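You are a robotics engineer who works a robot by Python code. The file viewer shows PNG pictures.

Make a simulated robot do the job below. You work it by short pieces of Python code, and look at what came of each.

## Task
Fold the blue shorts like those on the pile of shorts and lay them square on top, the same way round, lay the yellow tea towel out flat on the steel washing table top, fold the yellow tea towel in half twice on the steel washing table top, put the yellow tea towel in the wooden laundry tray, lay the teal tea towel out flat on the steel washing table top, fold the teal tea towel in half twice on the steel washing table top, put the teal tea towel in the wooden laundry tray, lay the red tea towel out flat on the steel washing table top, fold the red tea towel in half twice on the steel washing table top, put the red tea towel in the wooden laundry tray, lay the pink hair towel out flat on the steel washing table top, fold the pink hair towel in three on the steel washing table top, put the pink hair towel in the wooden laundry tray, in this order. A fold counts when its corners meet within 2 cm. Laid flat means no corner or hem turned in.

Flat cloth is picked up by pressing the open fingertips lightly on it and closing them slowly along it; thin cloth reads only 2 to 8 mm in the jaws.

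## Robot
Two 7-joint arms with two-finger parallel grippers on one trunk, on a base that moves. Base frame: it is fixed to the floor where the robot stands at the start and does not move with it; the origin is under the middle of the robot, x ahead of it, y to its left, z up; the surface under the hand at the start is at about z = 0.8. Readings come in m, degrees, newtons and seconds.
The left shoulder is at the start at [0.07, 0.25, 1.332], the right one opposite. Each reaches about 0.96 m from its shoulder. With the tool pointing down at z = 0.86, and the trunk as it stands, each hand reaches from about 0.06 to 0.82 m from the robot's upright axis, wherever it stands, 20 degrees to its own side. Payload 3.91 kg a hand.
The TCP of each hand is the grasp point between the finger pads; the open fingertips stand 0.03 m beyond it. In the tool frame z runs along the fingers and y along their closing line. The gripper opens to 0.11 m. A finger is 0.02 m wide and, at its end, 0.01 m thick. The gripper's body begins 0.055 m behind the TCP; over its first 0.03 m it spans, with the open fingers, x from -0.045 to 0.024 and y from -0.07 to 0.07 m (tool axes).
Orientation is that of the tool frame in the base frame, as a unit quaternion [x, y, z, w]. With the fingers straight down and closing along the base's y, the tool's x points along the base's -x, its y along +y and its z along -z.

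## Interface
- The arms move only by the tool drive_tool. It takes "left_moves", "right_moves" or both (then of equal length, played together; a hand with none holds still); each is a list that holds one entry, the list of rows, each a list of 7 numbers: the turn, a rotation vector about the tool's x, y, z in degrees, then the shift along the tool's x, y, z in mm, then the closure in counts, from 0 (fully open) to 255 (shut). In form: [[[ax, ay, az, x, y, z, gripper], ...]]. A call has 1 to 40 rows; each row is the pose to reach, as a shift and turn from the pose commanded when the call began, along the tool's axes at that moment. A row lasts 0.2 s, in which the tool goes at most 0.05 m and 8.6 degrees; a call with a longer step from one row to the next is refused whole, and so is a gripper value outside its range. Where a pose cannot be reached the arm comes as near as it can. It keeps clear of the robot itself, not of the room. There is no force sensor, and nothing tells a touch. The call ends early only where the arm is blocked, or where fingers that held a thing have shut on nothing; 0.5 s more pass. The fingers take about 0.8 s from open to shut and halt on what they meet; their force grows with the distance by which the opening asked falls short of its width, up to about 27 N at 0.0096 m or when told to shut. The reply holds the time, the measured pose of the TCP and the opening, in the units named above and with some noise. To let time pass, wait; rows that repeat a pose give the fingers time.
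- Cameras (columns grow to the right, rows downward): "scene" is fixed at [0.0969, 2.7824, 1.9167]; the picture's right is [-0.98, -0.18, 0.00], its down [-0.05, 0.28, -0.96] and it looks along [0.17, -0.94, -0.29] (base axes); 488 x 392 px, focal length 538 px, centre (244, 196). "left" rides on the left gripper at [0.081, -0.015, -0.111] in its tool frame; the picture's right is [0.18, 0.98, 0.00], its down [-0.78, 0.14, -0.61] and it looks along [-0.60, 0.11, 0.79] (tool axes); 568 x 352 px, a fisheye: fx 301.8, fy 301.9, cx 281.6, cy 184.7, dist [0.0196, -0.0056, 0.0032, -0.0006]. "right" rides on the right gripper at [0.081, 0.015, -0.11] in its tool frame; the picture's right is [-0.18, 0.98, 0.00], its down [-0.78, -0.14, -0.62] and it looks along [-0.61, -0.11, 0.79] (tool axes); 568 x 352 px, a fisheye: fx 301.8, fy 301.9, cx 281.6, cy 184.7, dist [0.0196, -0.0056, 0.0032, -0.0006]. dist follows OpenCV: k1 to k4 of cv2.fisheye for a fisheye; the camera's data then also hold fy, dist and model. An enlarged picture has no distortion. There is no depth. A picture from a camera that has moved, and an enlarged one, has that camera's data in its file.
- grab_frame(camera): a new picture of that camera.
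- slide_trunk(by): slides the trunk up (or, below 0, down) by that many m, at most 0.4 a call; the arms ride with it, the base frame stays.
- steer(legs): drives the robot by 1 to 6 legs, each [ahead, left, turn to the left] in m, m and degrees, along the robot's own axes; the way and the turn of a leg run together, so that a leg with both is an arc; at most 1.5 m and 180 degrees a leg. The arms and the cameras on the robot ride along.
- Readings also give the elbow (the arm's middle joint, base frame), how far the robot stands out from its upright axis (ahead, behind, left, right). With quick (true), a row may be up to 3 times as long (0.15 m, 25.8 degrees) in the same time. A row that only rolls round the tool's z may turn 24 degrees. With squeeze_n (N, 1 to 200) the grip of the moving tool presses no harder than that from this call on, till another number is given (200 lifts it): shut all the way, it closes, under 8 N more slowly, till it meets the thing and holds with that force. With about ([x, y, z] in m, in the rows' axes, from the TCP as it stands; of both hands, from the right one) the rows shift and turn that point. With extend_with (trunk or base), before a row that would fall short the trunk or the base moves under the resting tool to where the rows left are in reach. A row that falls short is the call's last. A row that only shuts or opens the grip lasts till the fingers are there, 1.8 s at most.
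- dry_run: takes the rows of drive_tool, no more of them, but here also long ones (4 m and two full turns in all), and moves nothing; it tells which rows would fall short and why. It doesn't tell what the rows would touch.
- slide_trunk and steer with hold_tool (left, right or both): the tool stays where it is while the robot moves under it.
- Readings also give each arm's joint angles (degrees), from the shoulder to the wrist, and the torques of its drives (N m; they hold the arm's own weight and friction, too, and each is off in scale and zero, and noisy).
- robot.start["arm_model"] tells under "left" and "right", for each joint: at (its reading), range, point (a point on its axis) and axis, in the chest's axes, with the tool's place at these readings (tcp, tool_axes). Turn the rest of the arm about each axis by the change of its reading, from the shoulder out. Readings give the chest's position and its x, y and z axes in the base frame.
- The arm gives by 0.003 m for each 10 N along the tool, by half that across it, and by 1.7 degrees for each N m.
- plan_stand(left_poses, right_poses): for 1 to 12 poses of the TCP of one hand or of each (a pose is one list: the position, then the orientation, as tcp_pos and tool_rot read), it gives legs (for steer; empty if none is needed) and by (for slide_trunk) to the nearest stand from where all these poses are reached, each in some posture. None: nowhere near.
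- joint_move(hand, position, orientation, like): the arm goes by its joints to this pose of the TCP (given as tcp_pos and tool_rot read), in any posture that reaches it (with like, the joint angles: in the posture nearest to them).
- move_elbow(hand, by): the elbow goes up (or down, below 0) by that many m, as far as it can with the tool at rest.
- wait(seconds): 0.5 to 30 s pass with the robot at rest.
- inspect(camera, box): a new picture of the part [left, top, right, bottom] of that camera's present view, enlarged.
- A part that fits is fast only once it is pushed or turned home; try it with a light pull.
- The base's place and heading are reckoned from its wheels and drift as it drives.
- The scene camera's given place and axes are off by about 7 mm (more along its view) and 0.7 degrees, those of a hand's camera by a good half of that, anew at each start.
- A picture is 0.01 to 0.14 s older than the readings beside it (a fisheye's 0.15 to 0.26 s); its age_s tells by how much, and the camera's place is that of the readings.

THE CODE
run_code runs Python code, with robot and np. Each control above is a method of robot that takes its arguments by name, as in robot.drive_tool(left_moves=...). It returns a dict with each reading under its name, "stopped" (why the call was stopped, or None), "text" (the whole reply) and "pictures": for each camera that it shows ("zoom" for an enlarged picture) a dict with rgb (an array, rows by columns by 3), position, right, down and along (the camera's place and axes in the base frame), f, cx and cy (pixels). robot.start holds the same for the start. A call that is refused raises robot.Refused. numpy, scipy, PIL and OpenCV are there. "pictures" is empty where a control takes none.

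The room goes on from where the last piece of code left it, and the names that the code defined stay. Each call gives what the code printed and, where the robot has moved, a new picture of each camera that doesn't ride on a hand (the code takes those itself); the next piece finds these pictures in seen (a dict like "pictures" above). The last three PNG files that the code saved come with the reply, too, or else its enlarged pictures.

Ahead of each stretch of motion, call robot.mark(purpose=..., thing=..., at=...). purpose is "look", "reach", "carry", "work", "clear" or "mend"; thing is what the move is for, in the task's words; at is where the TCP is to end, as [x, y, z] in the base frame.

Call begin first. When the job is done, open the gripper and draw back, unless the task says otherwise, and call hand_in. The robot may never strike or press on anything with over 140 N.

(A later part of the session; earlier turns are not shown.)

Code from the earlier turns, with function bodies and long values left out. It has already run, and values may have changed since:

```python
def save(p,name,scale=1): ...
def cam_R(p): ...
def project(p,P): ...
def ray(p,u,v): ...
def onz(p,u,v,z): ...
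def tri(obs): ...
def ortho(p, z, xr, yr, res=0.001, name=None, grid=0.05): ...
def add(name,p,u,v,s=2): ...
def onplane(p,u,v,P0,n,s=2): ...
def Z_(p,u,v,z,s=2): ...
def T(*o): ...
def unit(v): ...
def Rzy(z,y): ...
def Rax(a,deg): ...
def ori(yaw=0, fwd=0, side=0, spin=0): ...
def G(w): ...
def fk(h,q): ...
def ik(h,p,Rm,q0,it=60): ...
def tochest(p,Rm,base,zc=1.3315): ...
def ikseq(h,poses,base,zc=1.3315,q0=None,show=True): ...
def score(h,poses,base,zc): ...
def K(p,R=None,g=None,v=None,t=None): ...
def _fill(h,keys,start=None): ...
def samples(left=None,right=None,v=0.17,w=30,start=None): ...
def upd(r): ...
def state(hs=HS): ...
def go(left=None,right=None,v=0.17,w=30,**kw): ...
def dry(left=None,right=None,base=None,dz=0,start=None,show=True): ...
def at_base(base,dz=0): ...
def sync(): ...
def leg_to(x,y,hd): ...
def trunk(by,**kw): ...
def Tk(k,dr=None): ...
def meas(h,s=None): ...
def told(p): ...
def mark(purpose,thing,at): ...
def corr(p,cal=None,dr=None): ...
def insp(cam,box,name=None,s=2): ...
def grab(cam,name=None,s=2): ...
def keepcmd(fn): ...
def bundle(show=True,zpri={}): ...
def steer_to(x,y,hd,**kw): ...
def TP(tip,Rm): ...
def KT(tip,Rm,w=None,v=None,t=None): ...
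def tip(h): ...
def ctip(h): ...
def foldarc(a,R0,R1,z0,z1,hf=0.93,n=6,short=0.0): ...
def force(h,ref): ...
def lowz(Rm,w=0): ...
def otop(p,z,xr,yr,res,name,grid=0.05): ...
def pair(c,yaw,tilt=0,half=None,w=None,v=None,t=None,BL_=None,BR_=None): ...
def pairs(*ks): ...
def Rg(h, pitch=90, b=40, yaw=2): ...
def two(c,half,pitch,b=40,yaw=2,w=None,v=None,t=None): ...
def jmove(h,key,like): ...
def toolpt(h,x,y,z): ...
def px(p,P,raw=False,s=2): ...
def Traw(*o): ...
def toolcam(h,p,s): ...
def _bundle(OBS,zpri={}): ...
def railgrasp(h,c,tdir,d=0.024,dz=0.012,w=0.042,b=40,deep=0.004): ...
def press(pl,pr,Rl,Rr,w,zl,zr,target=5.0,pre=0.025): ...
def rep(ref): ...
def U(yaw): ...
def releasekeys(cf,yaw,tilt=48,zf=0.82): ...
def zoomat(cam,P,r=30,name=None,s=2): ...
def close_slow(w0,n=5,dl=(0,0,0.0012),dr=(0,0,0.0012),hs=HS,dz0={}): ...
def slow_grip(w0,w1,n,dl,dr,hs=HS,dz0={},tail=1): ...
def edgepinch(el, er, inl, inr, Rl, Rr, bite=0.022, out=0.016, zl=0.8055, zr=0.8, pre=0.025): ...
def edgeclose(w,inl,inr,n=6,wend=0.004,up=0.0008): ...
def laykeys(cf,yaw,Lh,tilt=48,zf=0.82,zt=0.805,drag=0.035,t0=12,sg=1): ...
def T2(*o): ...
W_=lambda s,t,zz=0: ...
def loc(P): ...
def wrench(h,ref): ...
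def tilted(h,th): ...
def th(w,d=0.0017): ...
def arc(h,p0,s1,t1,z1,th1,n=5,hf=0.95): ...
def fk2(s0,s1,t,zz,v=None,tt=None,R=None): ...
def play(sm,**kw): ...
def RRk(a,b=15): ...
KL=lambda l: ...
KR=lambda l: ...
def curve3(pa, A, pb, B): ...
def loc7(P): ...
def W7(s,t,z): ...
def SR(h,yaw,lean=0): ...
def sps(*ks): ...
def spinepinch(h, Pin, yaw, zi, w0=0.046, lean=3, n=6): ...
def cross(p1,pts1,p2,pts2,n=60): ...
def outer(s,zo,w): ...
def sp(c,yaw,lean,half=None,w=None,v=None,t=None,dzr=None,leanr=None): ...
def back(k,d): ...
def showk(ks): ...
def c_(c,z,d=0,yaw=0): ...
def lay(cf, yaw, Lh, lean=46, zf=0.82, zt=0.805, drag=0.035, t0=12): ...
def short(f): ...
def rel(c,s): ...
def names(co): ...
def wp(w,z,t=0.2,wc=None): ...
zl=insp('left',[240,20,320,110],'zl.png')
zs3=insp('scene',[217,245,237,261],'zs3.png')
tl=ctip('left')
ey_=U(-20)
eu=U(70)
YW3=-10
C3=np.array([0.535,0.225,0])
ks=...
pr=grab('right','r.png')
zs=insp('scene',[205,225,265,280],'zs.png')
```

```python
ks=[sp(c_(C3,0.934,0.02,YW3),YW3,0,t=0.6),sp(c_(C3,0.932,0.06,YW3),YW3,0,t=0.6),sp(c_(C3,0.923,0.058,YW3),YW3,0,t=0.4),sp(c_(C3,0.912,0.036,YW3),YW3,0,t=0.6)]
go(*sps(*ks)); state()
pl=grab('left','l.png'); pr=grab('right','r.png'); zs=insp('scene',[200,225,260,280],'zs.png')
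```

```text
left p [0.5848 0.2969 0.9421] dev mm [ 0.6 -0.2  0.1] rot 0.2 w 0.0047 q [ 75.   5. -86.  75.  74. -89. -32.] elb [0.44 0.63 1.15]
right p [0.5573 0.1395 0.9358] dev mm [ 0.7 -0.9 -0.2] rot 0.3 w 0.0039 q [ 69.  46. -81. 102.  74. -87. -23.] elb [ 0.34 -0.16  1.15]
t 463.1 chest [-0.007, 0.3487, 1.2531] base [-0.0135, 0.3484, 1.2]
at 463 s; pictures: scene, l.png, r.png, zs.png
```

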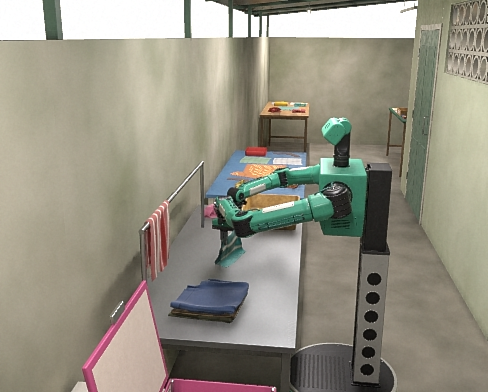

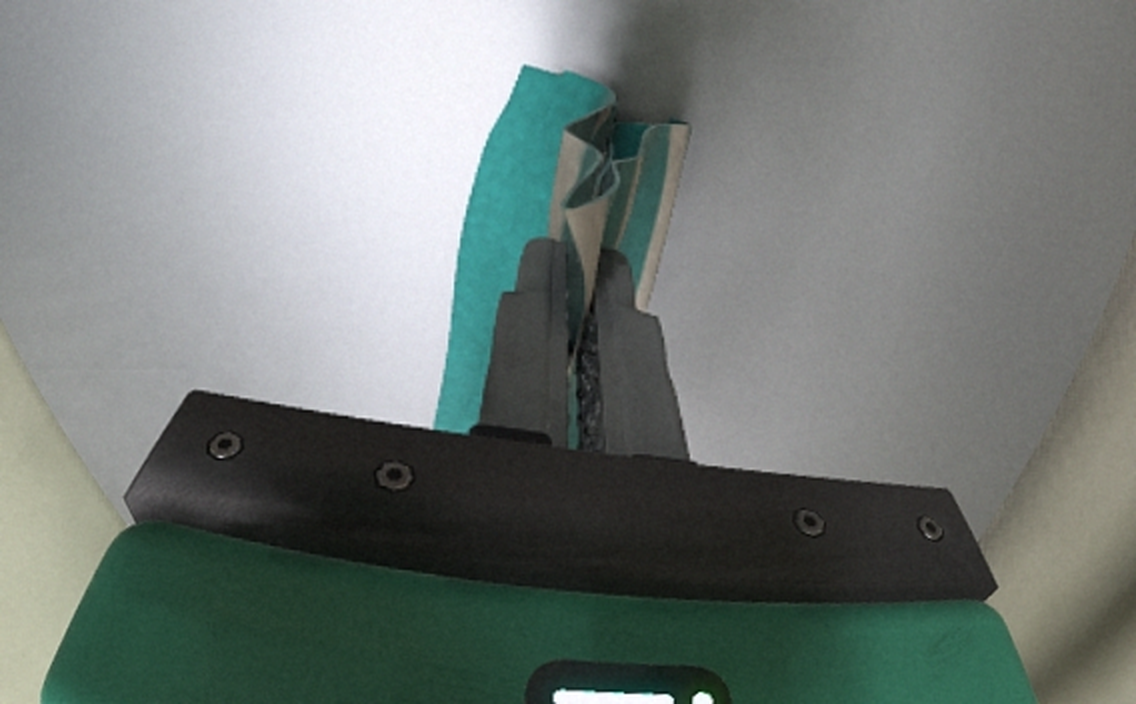

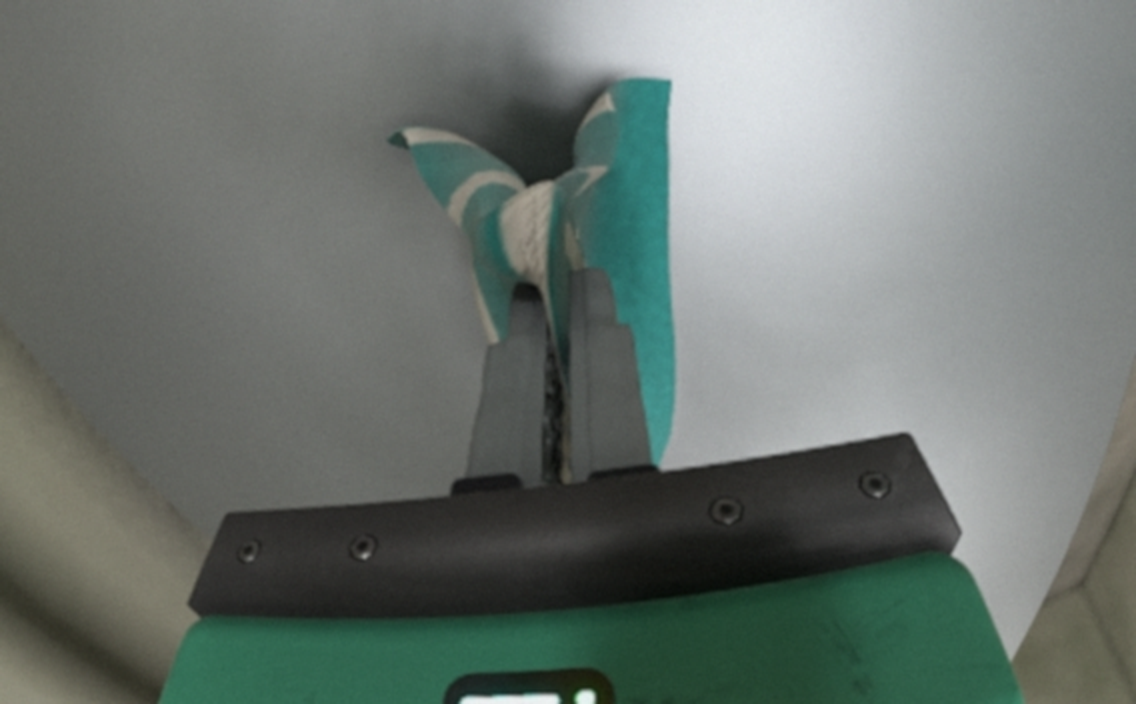

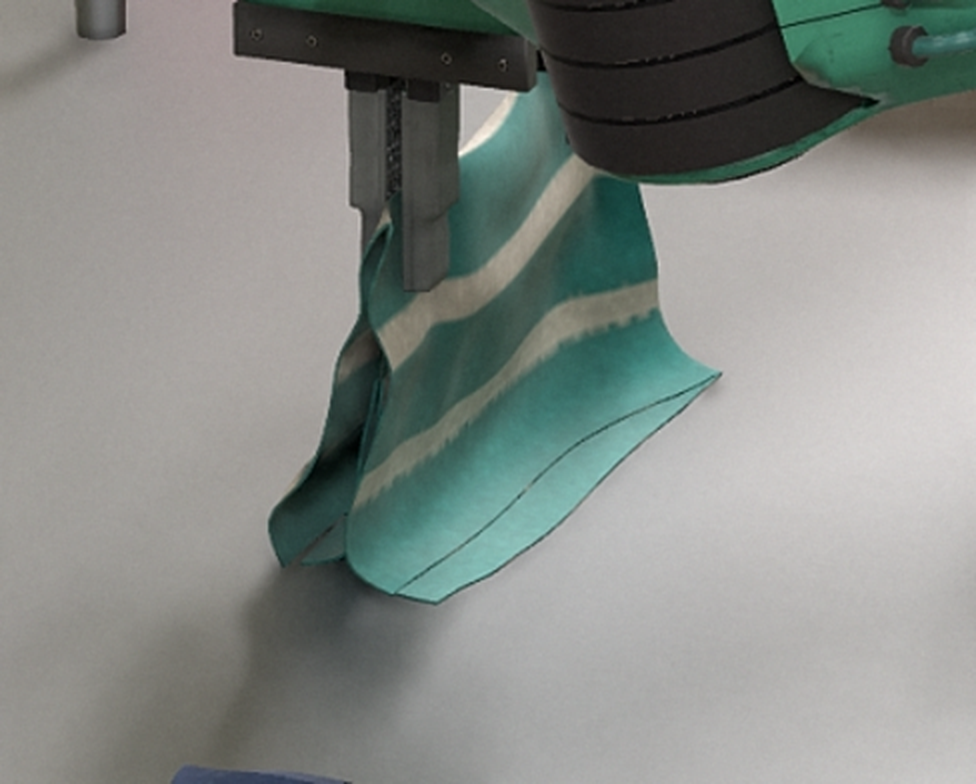

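```python
ks=[sp(c_(C3,0.914,0.026,YW3),YW3,0,t=0.4),sp(c_(C3,0.895,0.022,YW3),YW3,0,t=0.6),sp(c_(C3,0.865,0.028,YW3),YW3,0,t=0.6)]
go(*sps(*ks)); state()
pl=grab('left','l.png'); pr=grab('right','r.png'); zs=insp('scene',[200,225,260,280],'zs.png')
```

```text
left p [0.5763 0.2985 0.8953] dev mm [-0.1  0.1  0.3] rot 0.2 w 0.0047 q [ 71.   5. -87.  74.  71. -86. -32.] elb [0.43 0.63 1.12]
right p [0.5485 0.141  0.8881] dev mm [-0.2 -0.9 -0.9] rot 0.2 w 0.0039 q [ 66.  45. -84. 101.  71. -82. -22.] elb [ 0.34 -0.16  1.14]
t 465.3 chest [-0.0071, 0.3487, 1.2522] base [-0.0135, 0.3484, 1.2]
at 465 s; pictures: scene, l.png, r.png, zs.png
```

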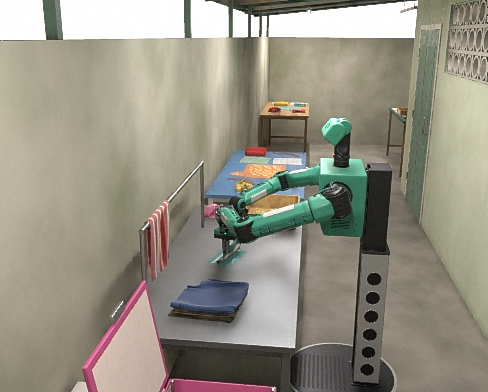

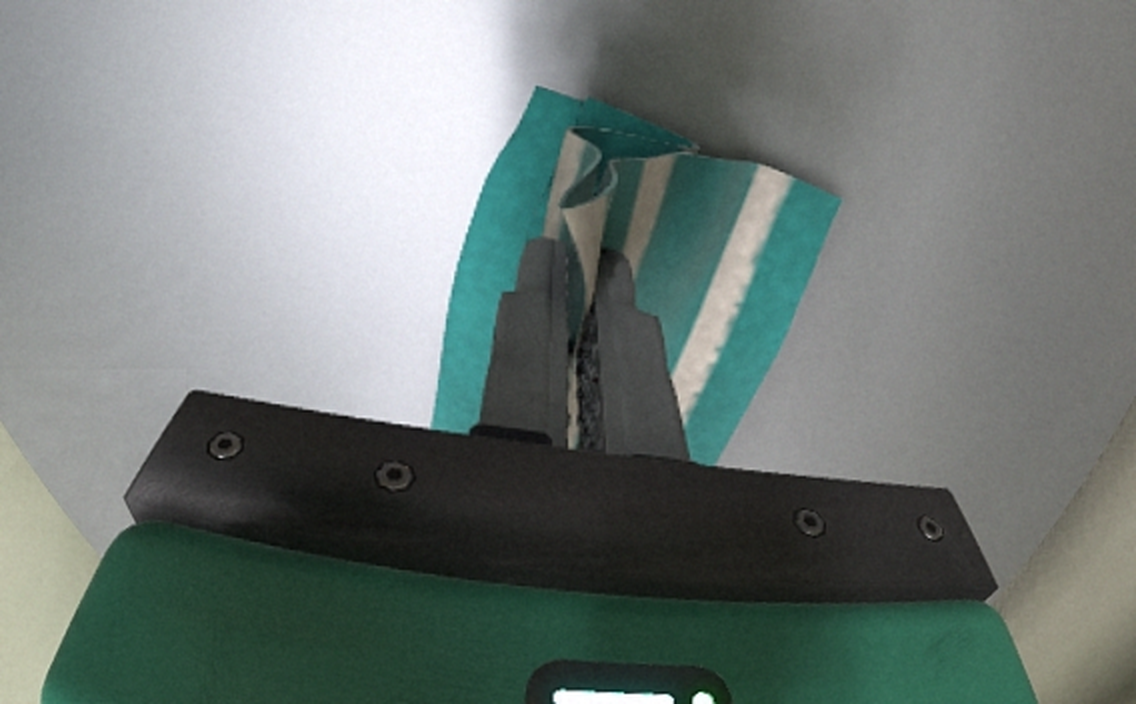

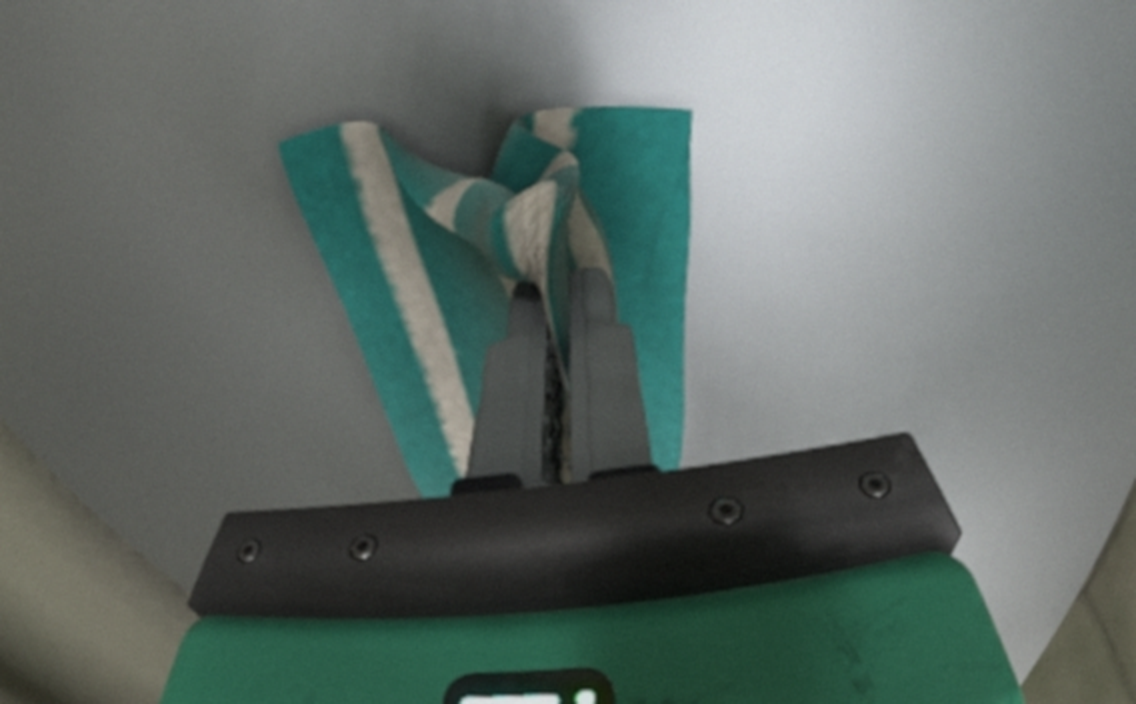

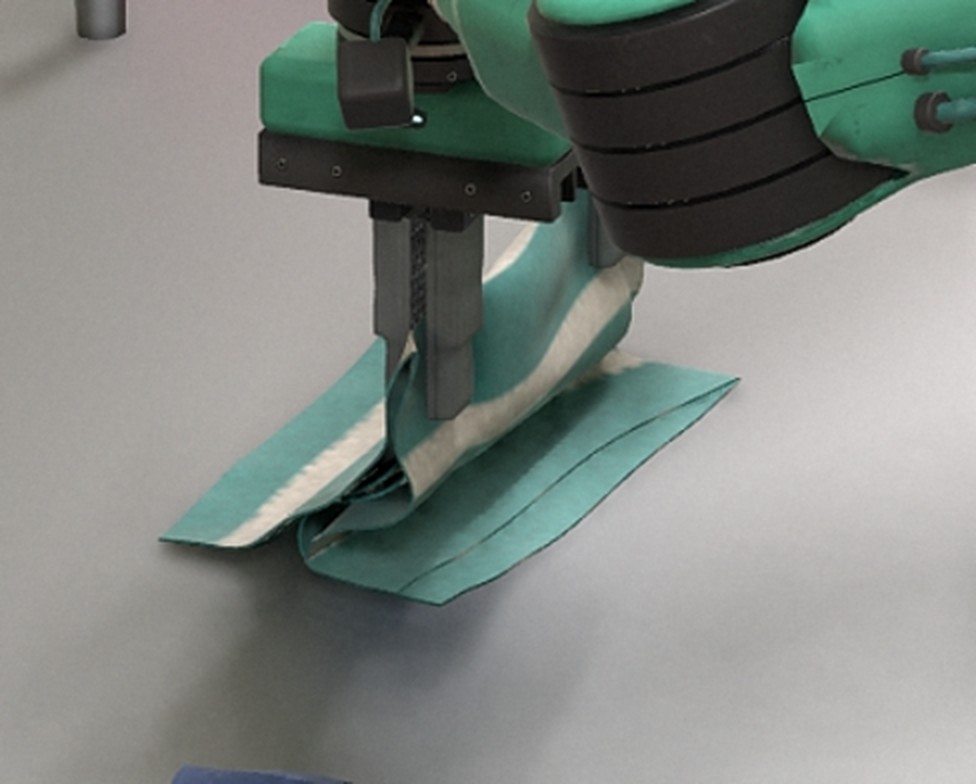

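```python
ks=[sp(c_(C3,0.850,0.045,YW3),YW3,18,t=0.6),sp(c_(C3,0.836,0.09,YW3),YW3,28,t=0.6),sp(c_(C3,0.830,0.14,YW3),YW3,24,t=0.6)]
r=dry(*sps(*ks))
if 'every row' in r['text']:
    go(*sps(*ks)); state()
    pl=grab('left','l.png'); pr=grab('right','r.png'); zs=insp('scene',[180,225,250,280],'zs.png')
```

```text
9 rows: every row is in reach
left p [0.6752 0.2813 0.8575] dev mm [0.6 0.2 0.1] rot 0.1 w 0.0047 q [ 69.   2. -92.  64.  51. -65. -31.] elb [0.43 0.6  1.11]
right p [0.6475 0.124  0.851 ] dev mm [ 0.4 -0.5 -0.4] rot 0.1 w 0.0039 q [ 64.  42. -87.  92.  46. -67. -19.] elb [ 0.35 -0.15  1.12]
t 467.7 chest [-0.0068, 0.3487, 1.2522] base [-0.0135, 0.3484, 1.2]
at 468 s; pictures: scene, l.png, r.png, zs.png
```

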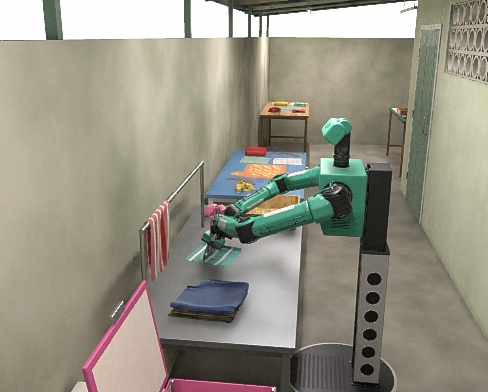

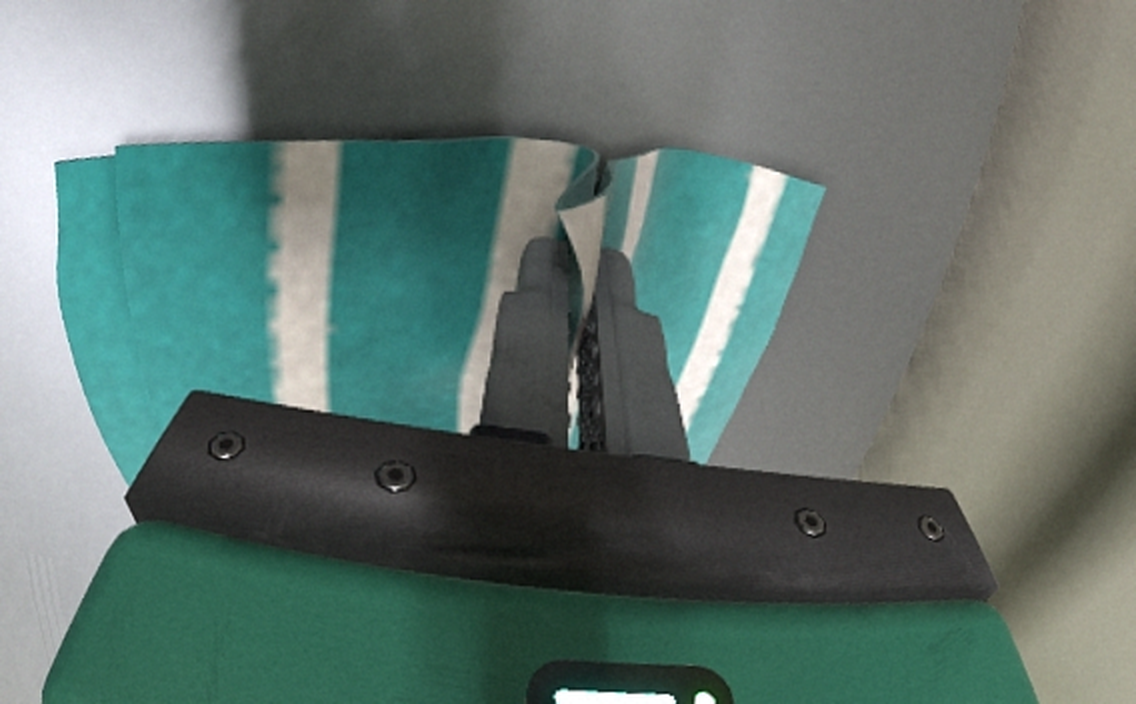

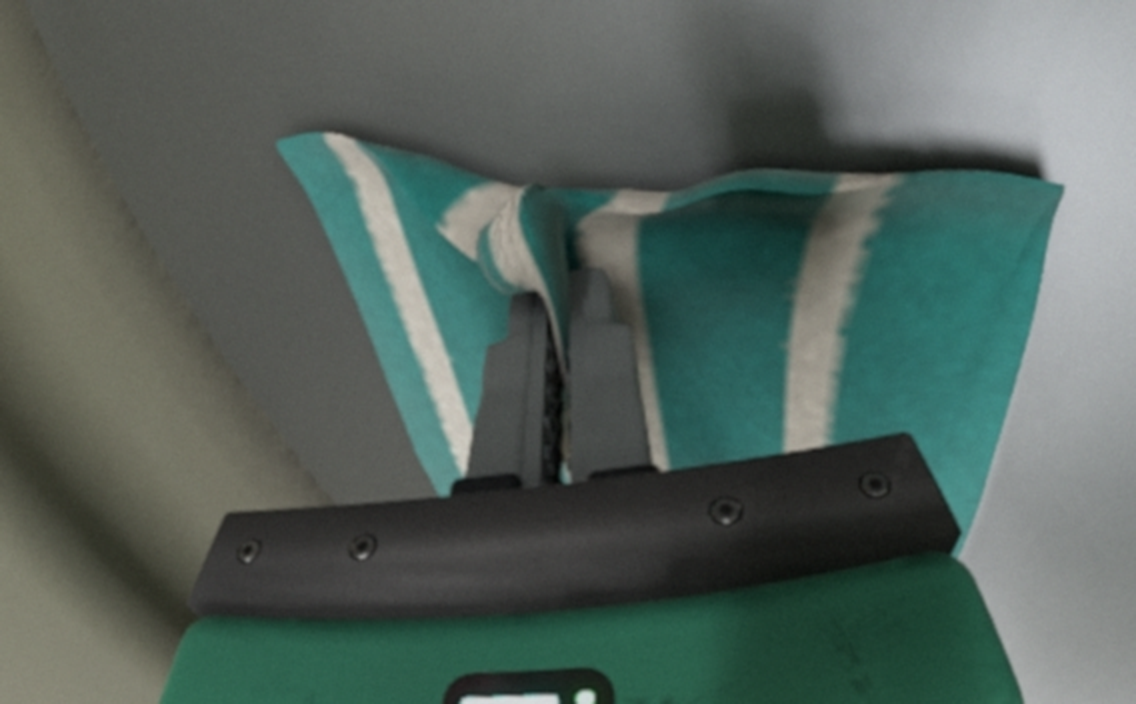

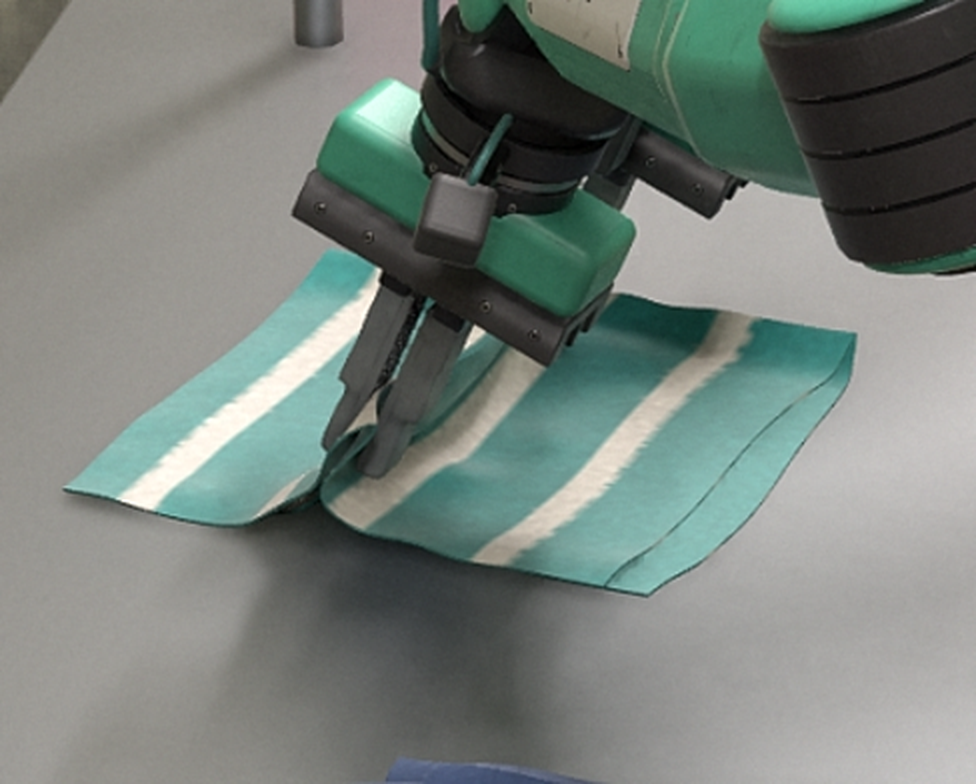

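```python
DZ=-0.007
ks=[sp(c_(C3,0.819,0.139,YW3),YW3,6,t=0.6),sp(c_(C3,0.812,0.135,YW3),YW3,0,t=0.4),sp(c_(C3,0.8065,0.135,YW3),YW3,0,t=0.4)]
go(*sps(*ks)); state()
pl=grab('left','l.png'); pr=grab('right','r.png'); zs=insp('scene',[180,225,250,280],'zs.png')
```

```text
left p [0.6825 0.2791 0.8402] dev mm [ 0.7 -0.7  3.7] rot 0.2 w 0.0047 q [ 69. -13. -85.  31.  71. -77. -58.] elb [0.42 0.5  1.12]
right p [0.6544 0.1235 0.8331] dev mm [0.2 0.2 3.6] rot 0.4 w 0.0039 q [ 66.  35. -84.  74.  73. -77. -39.] elb [ 0.38 -0.1   1.11]
t 469.4 chest [-0.0086, 0.3487, 1.2526] base [-0.0135, 0.3484, 1.2]
at 470 s; pictures: scene, l.png, r.png, zs.png
```

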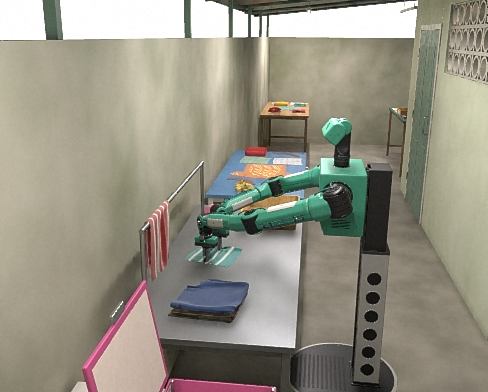

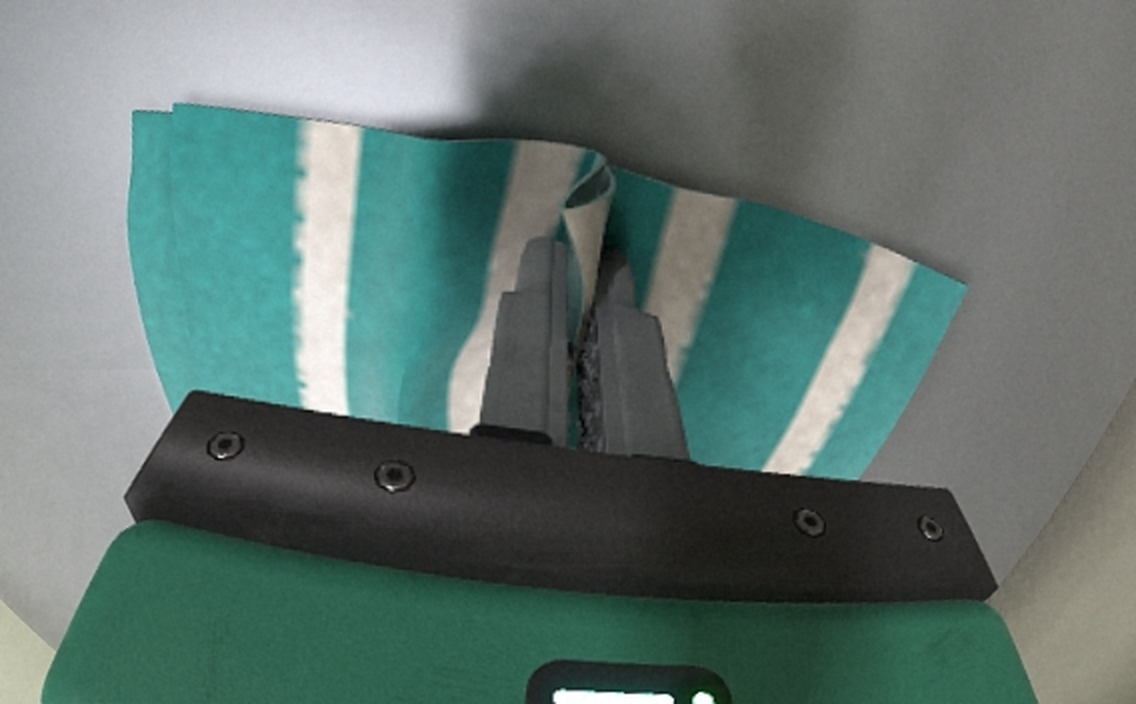

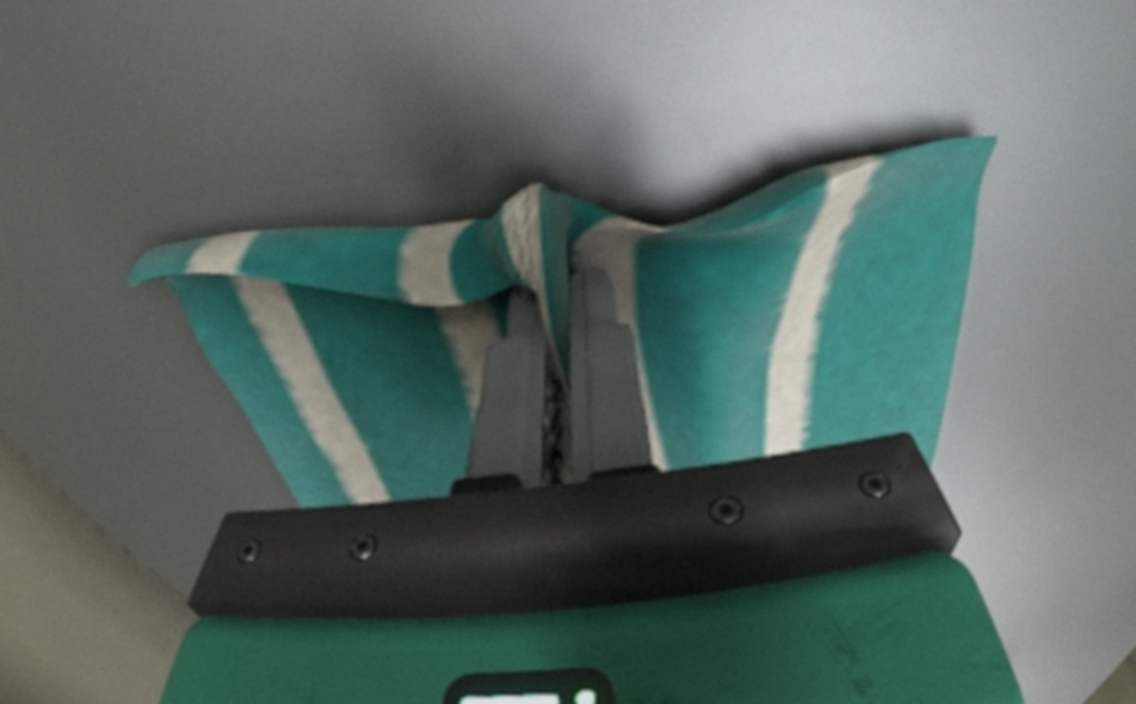

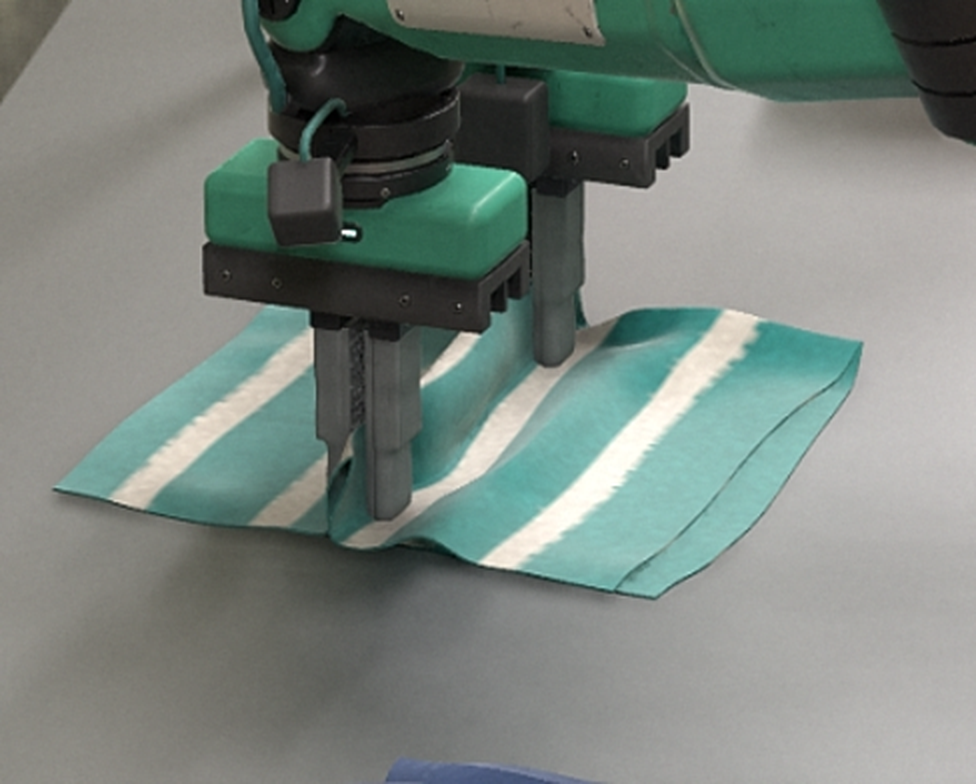

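```python
def wq(w,far,z=0.807,t=0.2,wc=None): return sp(c_(C3,z,0.135+0.0025+far-w/2,YW3),YW3,0,w=(w if wc is None else wc),t=t)
ks=[wq(w,f) for w,f in [(0.014,0.001),(0.024,0.003),(0.034,0.005),(0.044,0.007),(0.052,0.008),(0.060,0.008),(0.067,0.008),(0.074,0.008),(0.081,0.008),(0.087,0.008)]]
go(*sps(*ks)); state()
pl=grab('left','l.png'); pr=grab('right','r.png'); zs=insp('scene',[180,225,260,280],'zs.png')
```

```text
left p [0.6499 0.2858 0.8395] dev mm [0.6 0.2 2.5] rot 0.4 w 0.0874 q [ 69.  -5. -88.  47.  71. -79. -48.] elb [0.42 0.55 1.11]
right p [0.6224 0.1288 0.8329] dev mm [ 0.8 -0.2  2.9] rot 0.5 w 0.0862 q [ 65.  38. -85.  81.  72. -76. -34.] elb [ 0.37 -0.12  1.12]
t 472.0 chest [-0.0078, 0.3487, 1.2531] base [-0.0135, 0.3484, 1.2]
at 472 s; pictures: scene, l.png, r.png, zs.png
```

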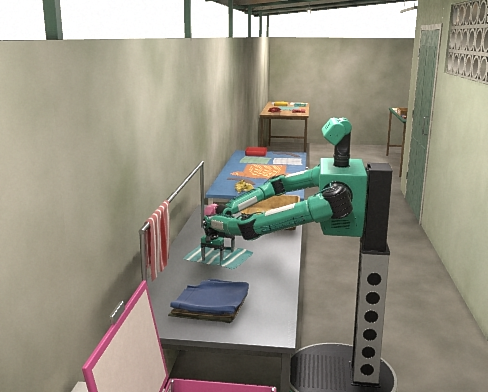

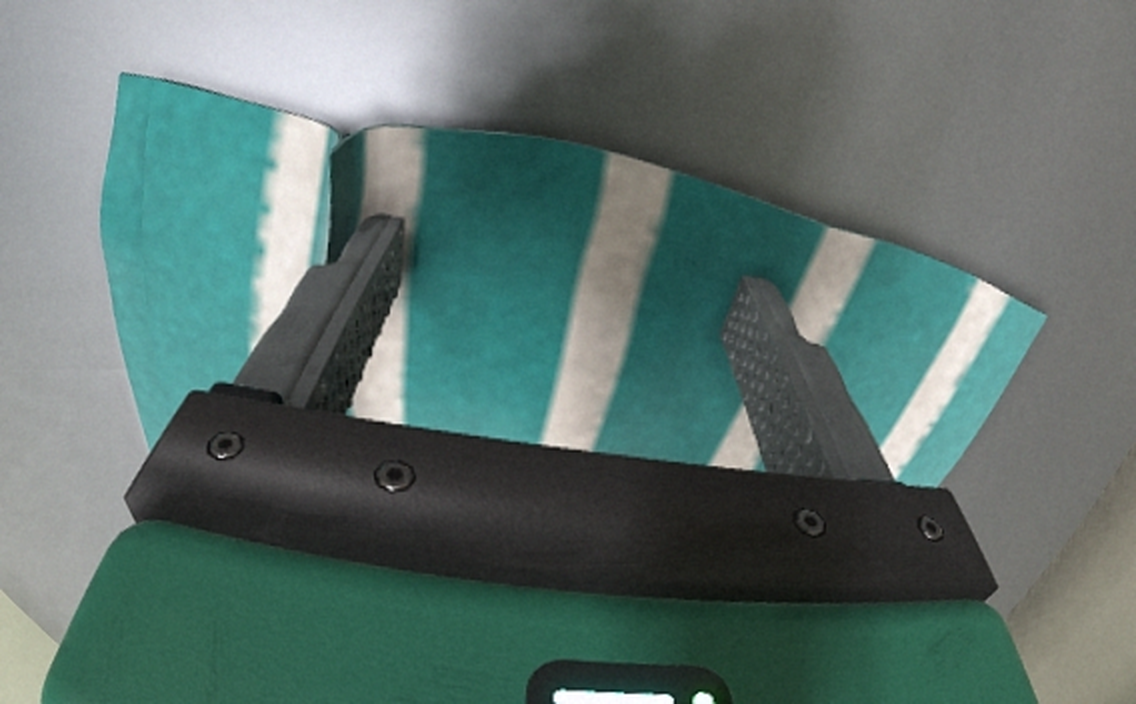

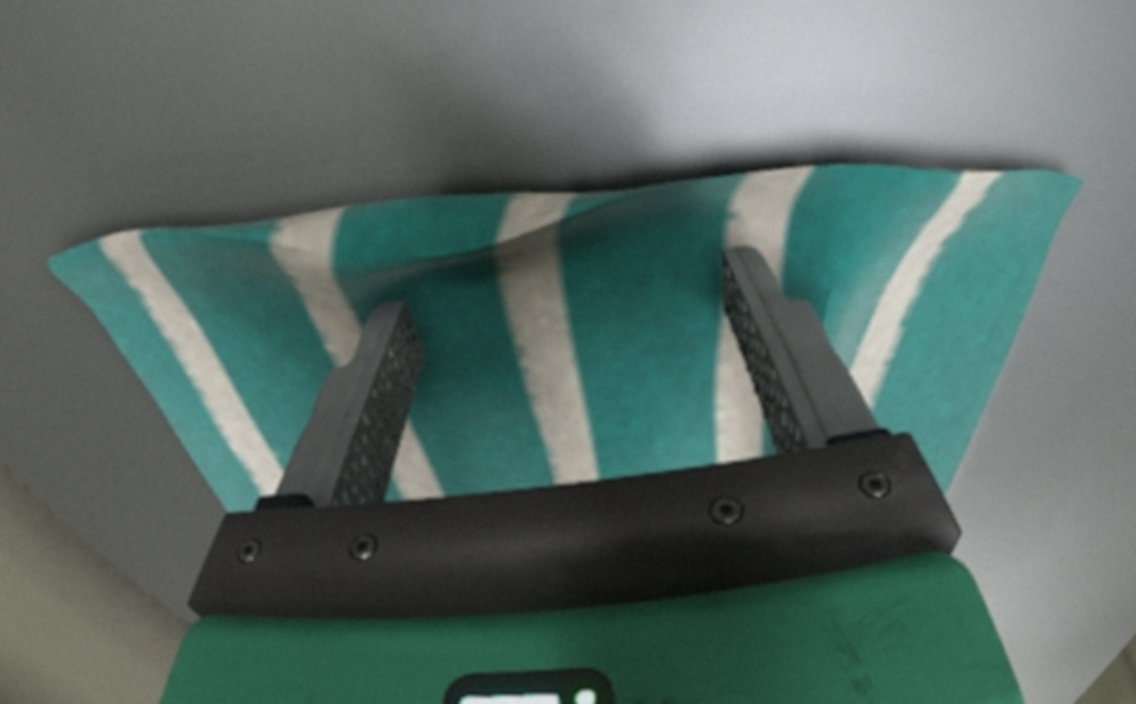

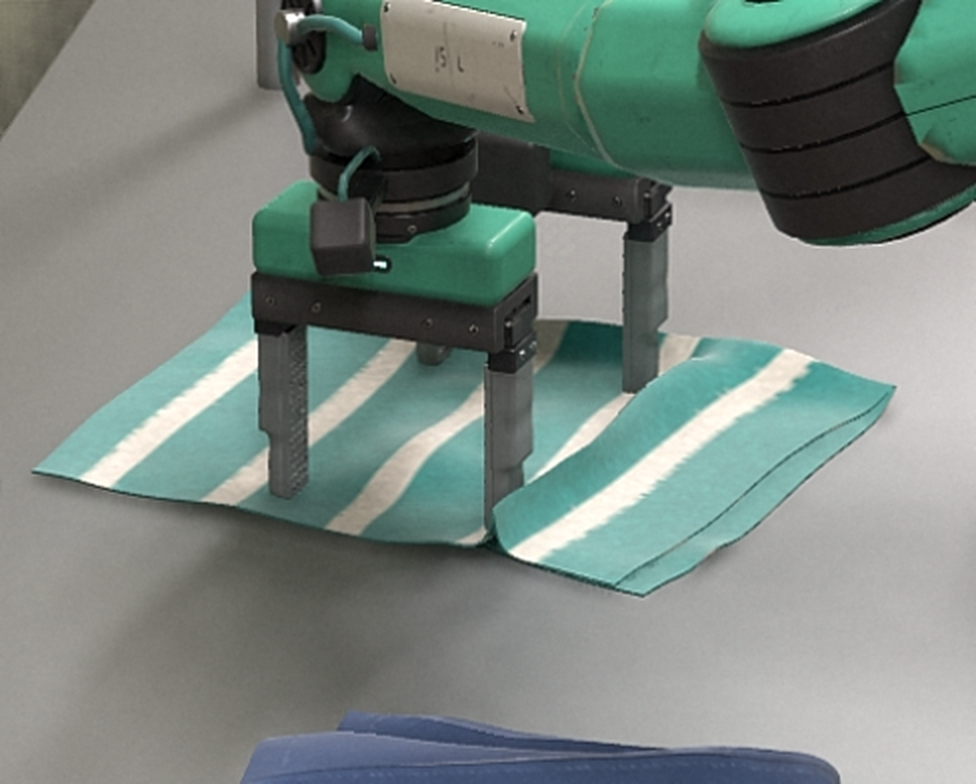

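```python
ks=[wq(w,0.008,z=0.8065) for w in (0.080,0.073,0.066,0.059,0.052,0.045,0.038)]
go(*sps(*ks)); state()
pl=grab('left','l.png'); pr=grab('right','r.png'); zs=insp('scene',[180,225,260,280],'zs.png')
```

```text
left p [0.6726 0.2811 0.8392] dev mm [-0.7 -0.2  2.7] rot 0.2 w 0.0382 q [ 69. -10. -86.  36.  72. -78. -55.] elb [0.42 0.52 1.12]
right p [0.6449 0.1253 0.8328] dev mm [-0.9  0.6  3.3] rot 0.4 w 0.0382 q [ 66.  36. -84.  76.  73. -76. -38.] elb [ 0.38 -0.11  1.12]
t 473.8 chest [-0.009, 0.3491, 1.2529] base [-0.0135, 0.3484, 1.2]
at 474 s; pictures: scene, l.png, r.png, zs.png
```

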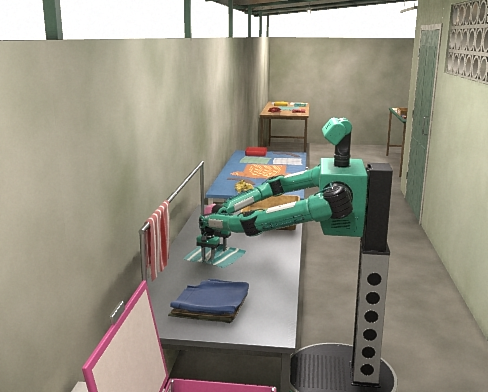

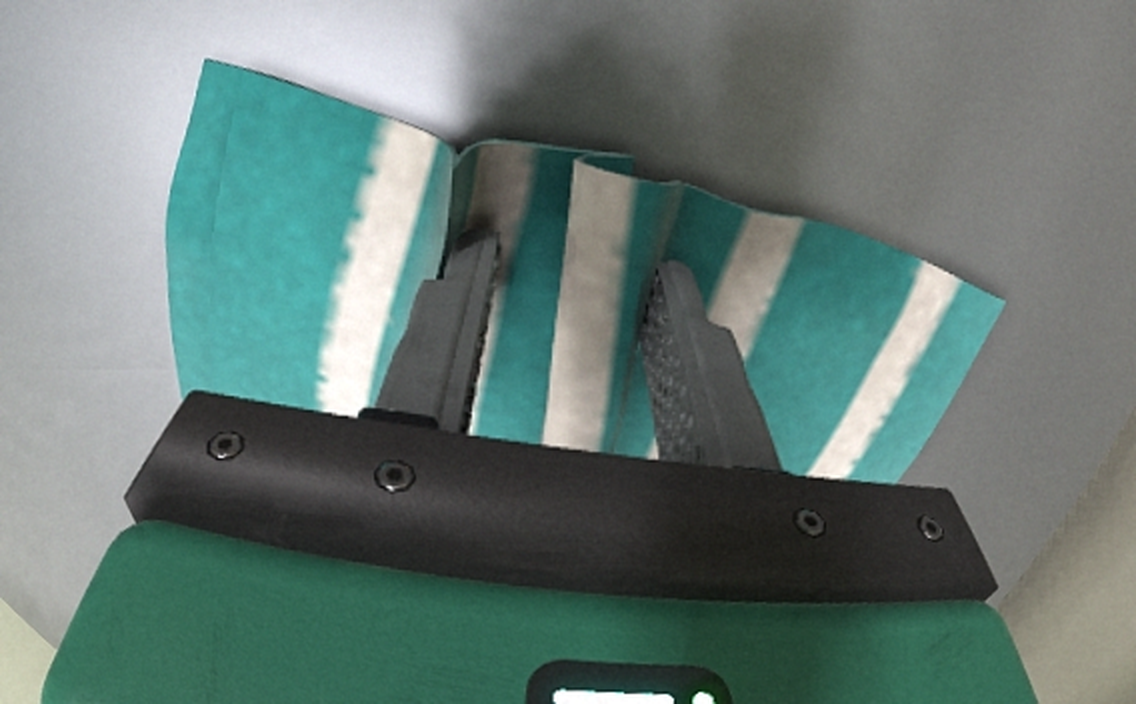

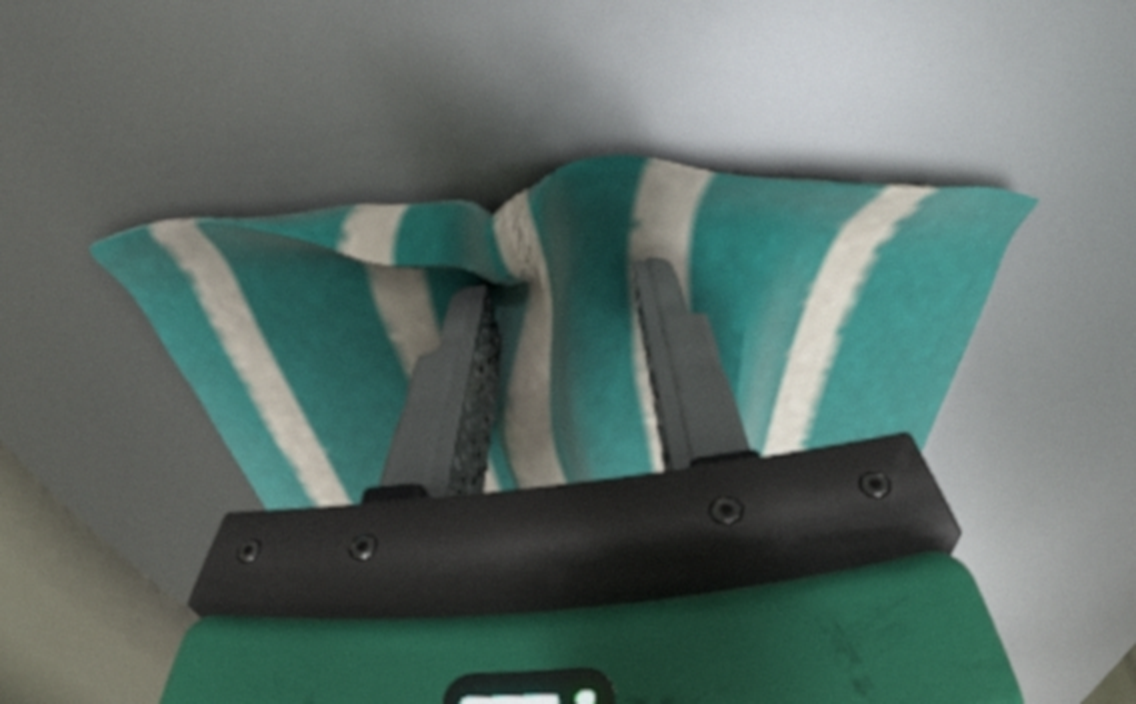

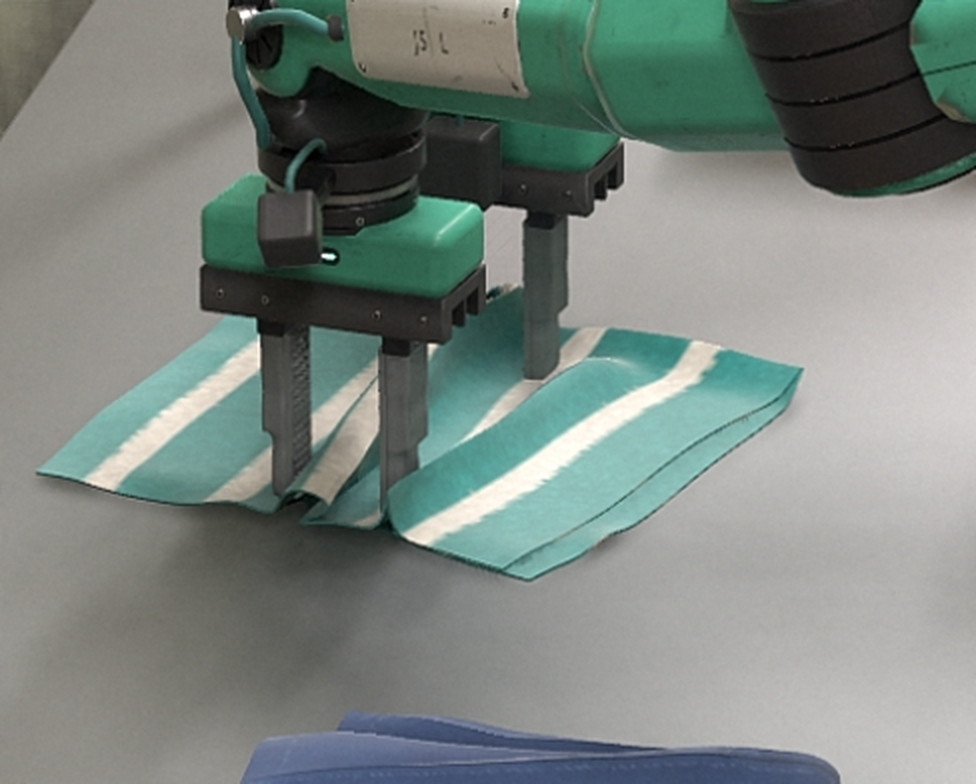

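```python
zl=insp('left',[200,50,380,170],'zl.png'); zs3=insp('scene',[197,252,219,268],'zs3.png'); zr=insp('right',[190,60,370,200],'zr.png')
```

```text
at 474 s; pictures: zl.png, zs3.png, zr.png
```

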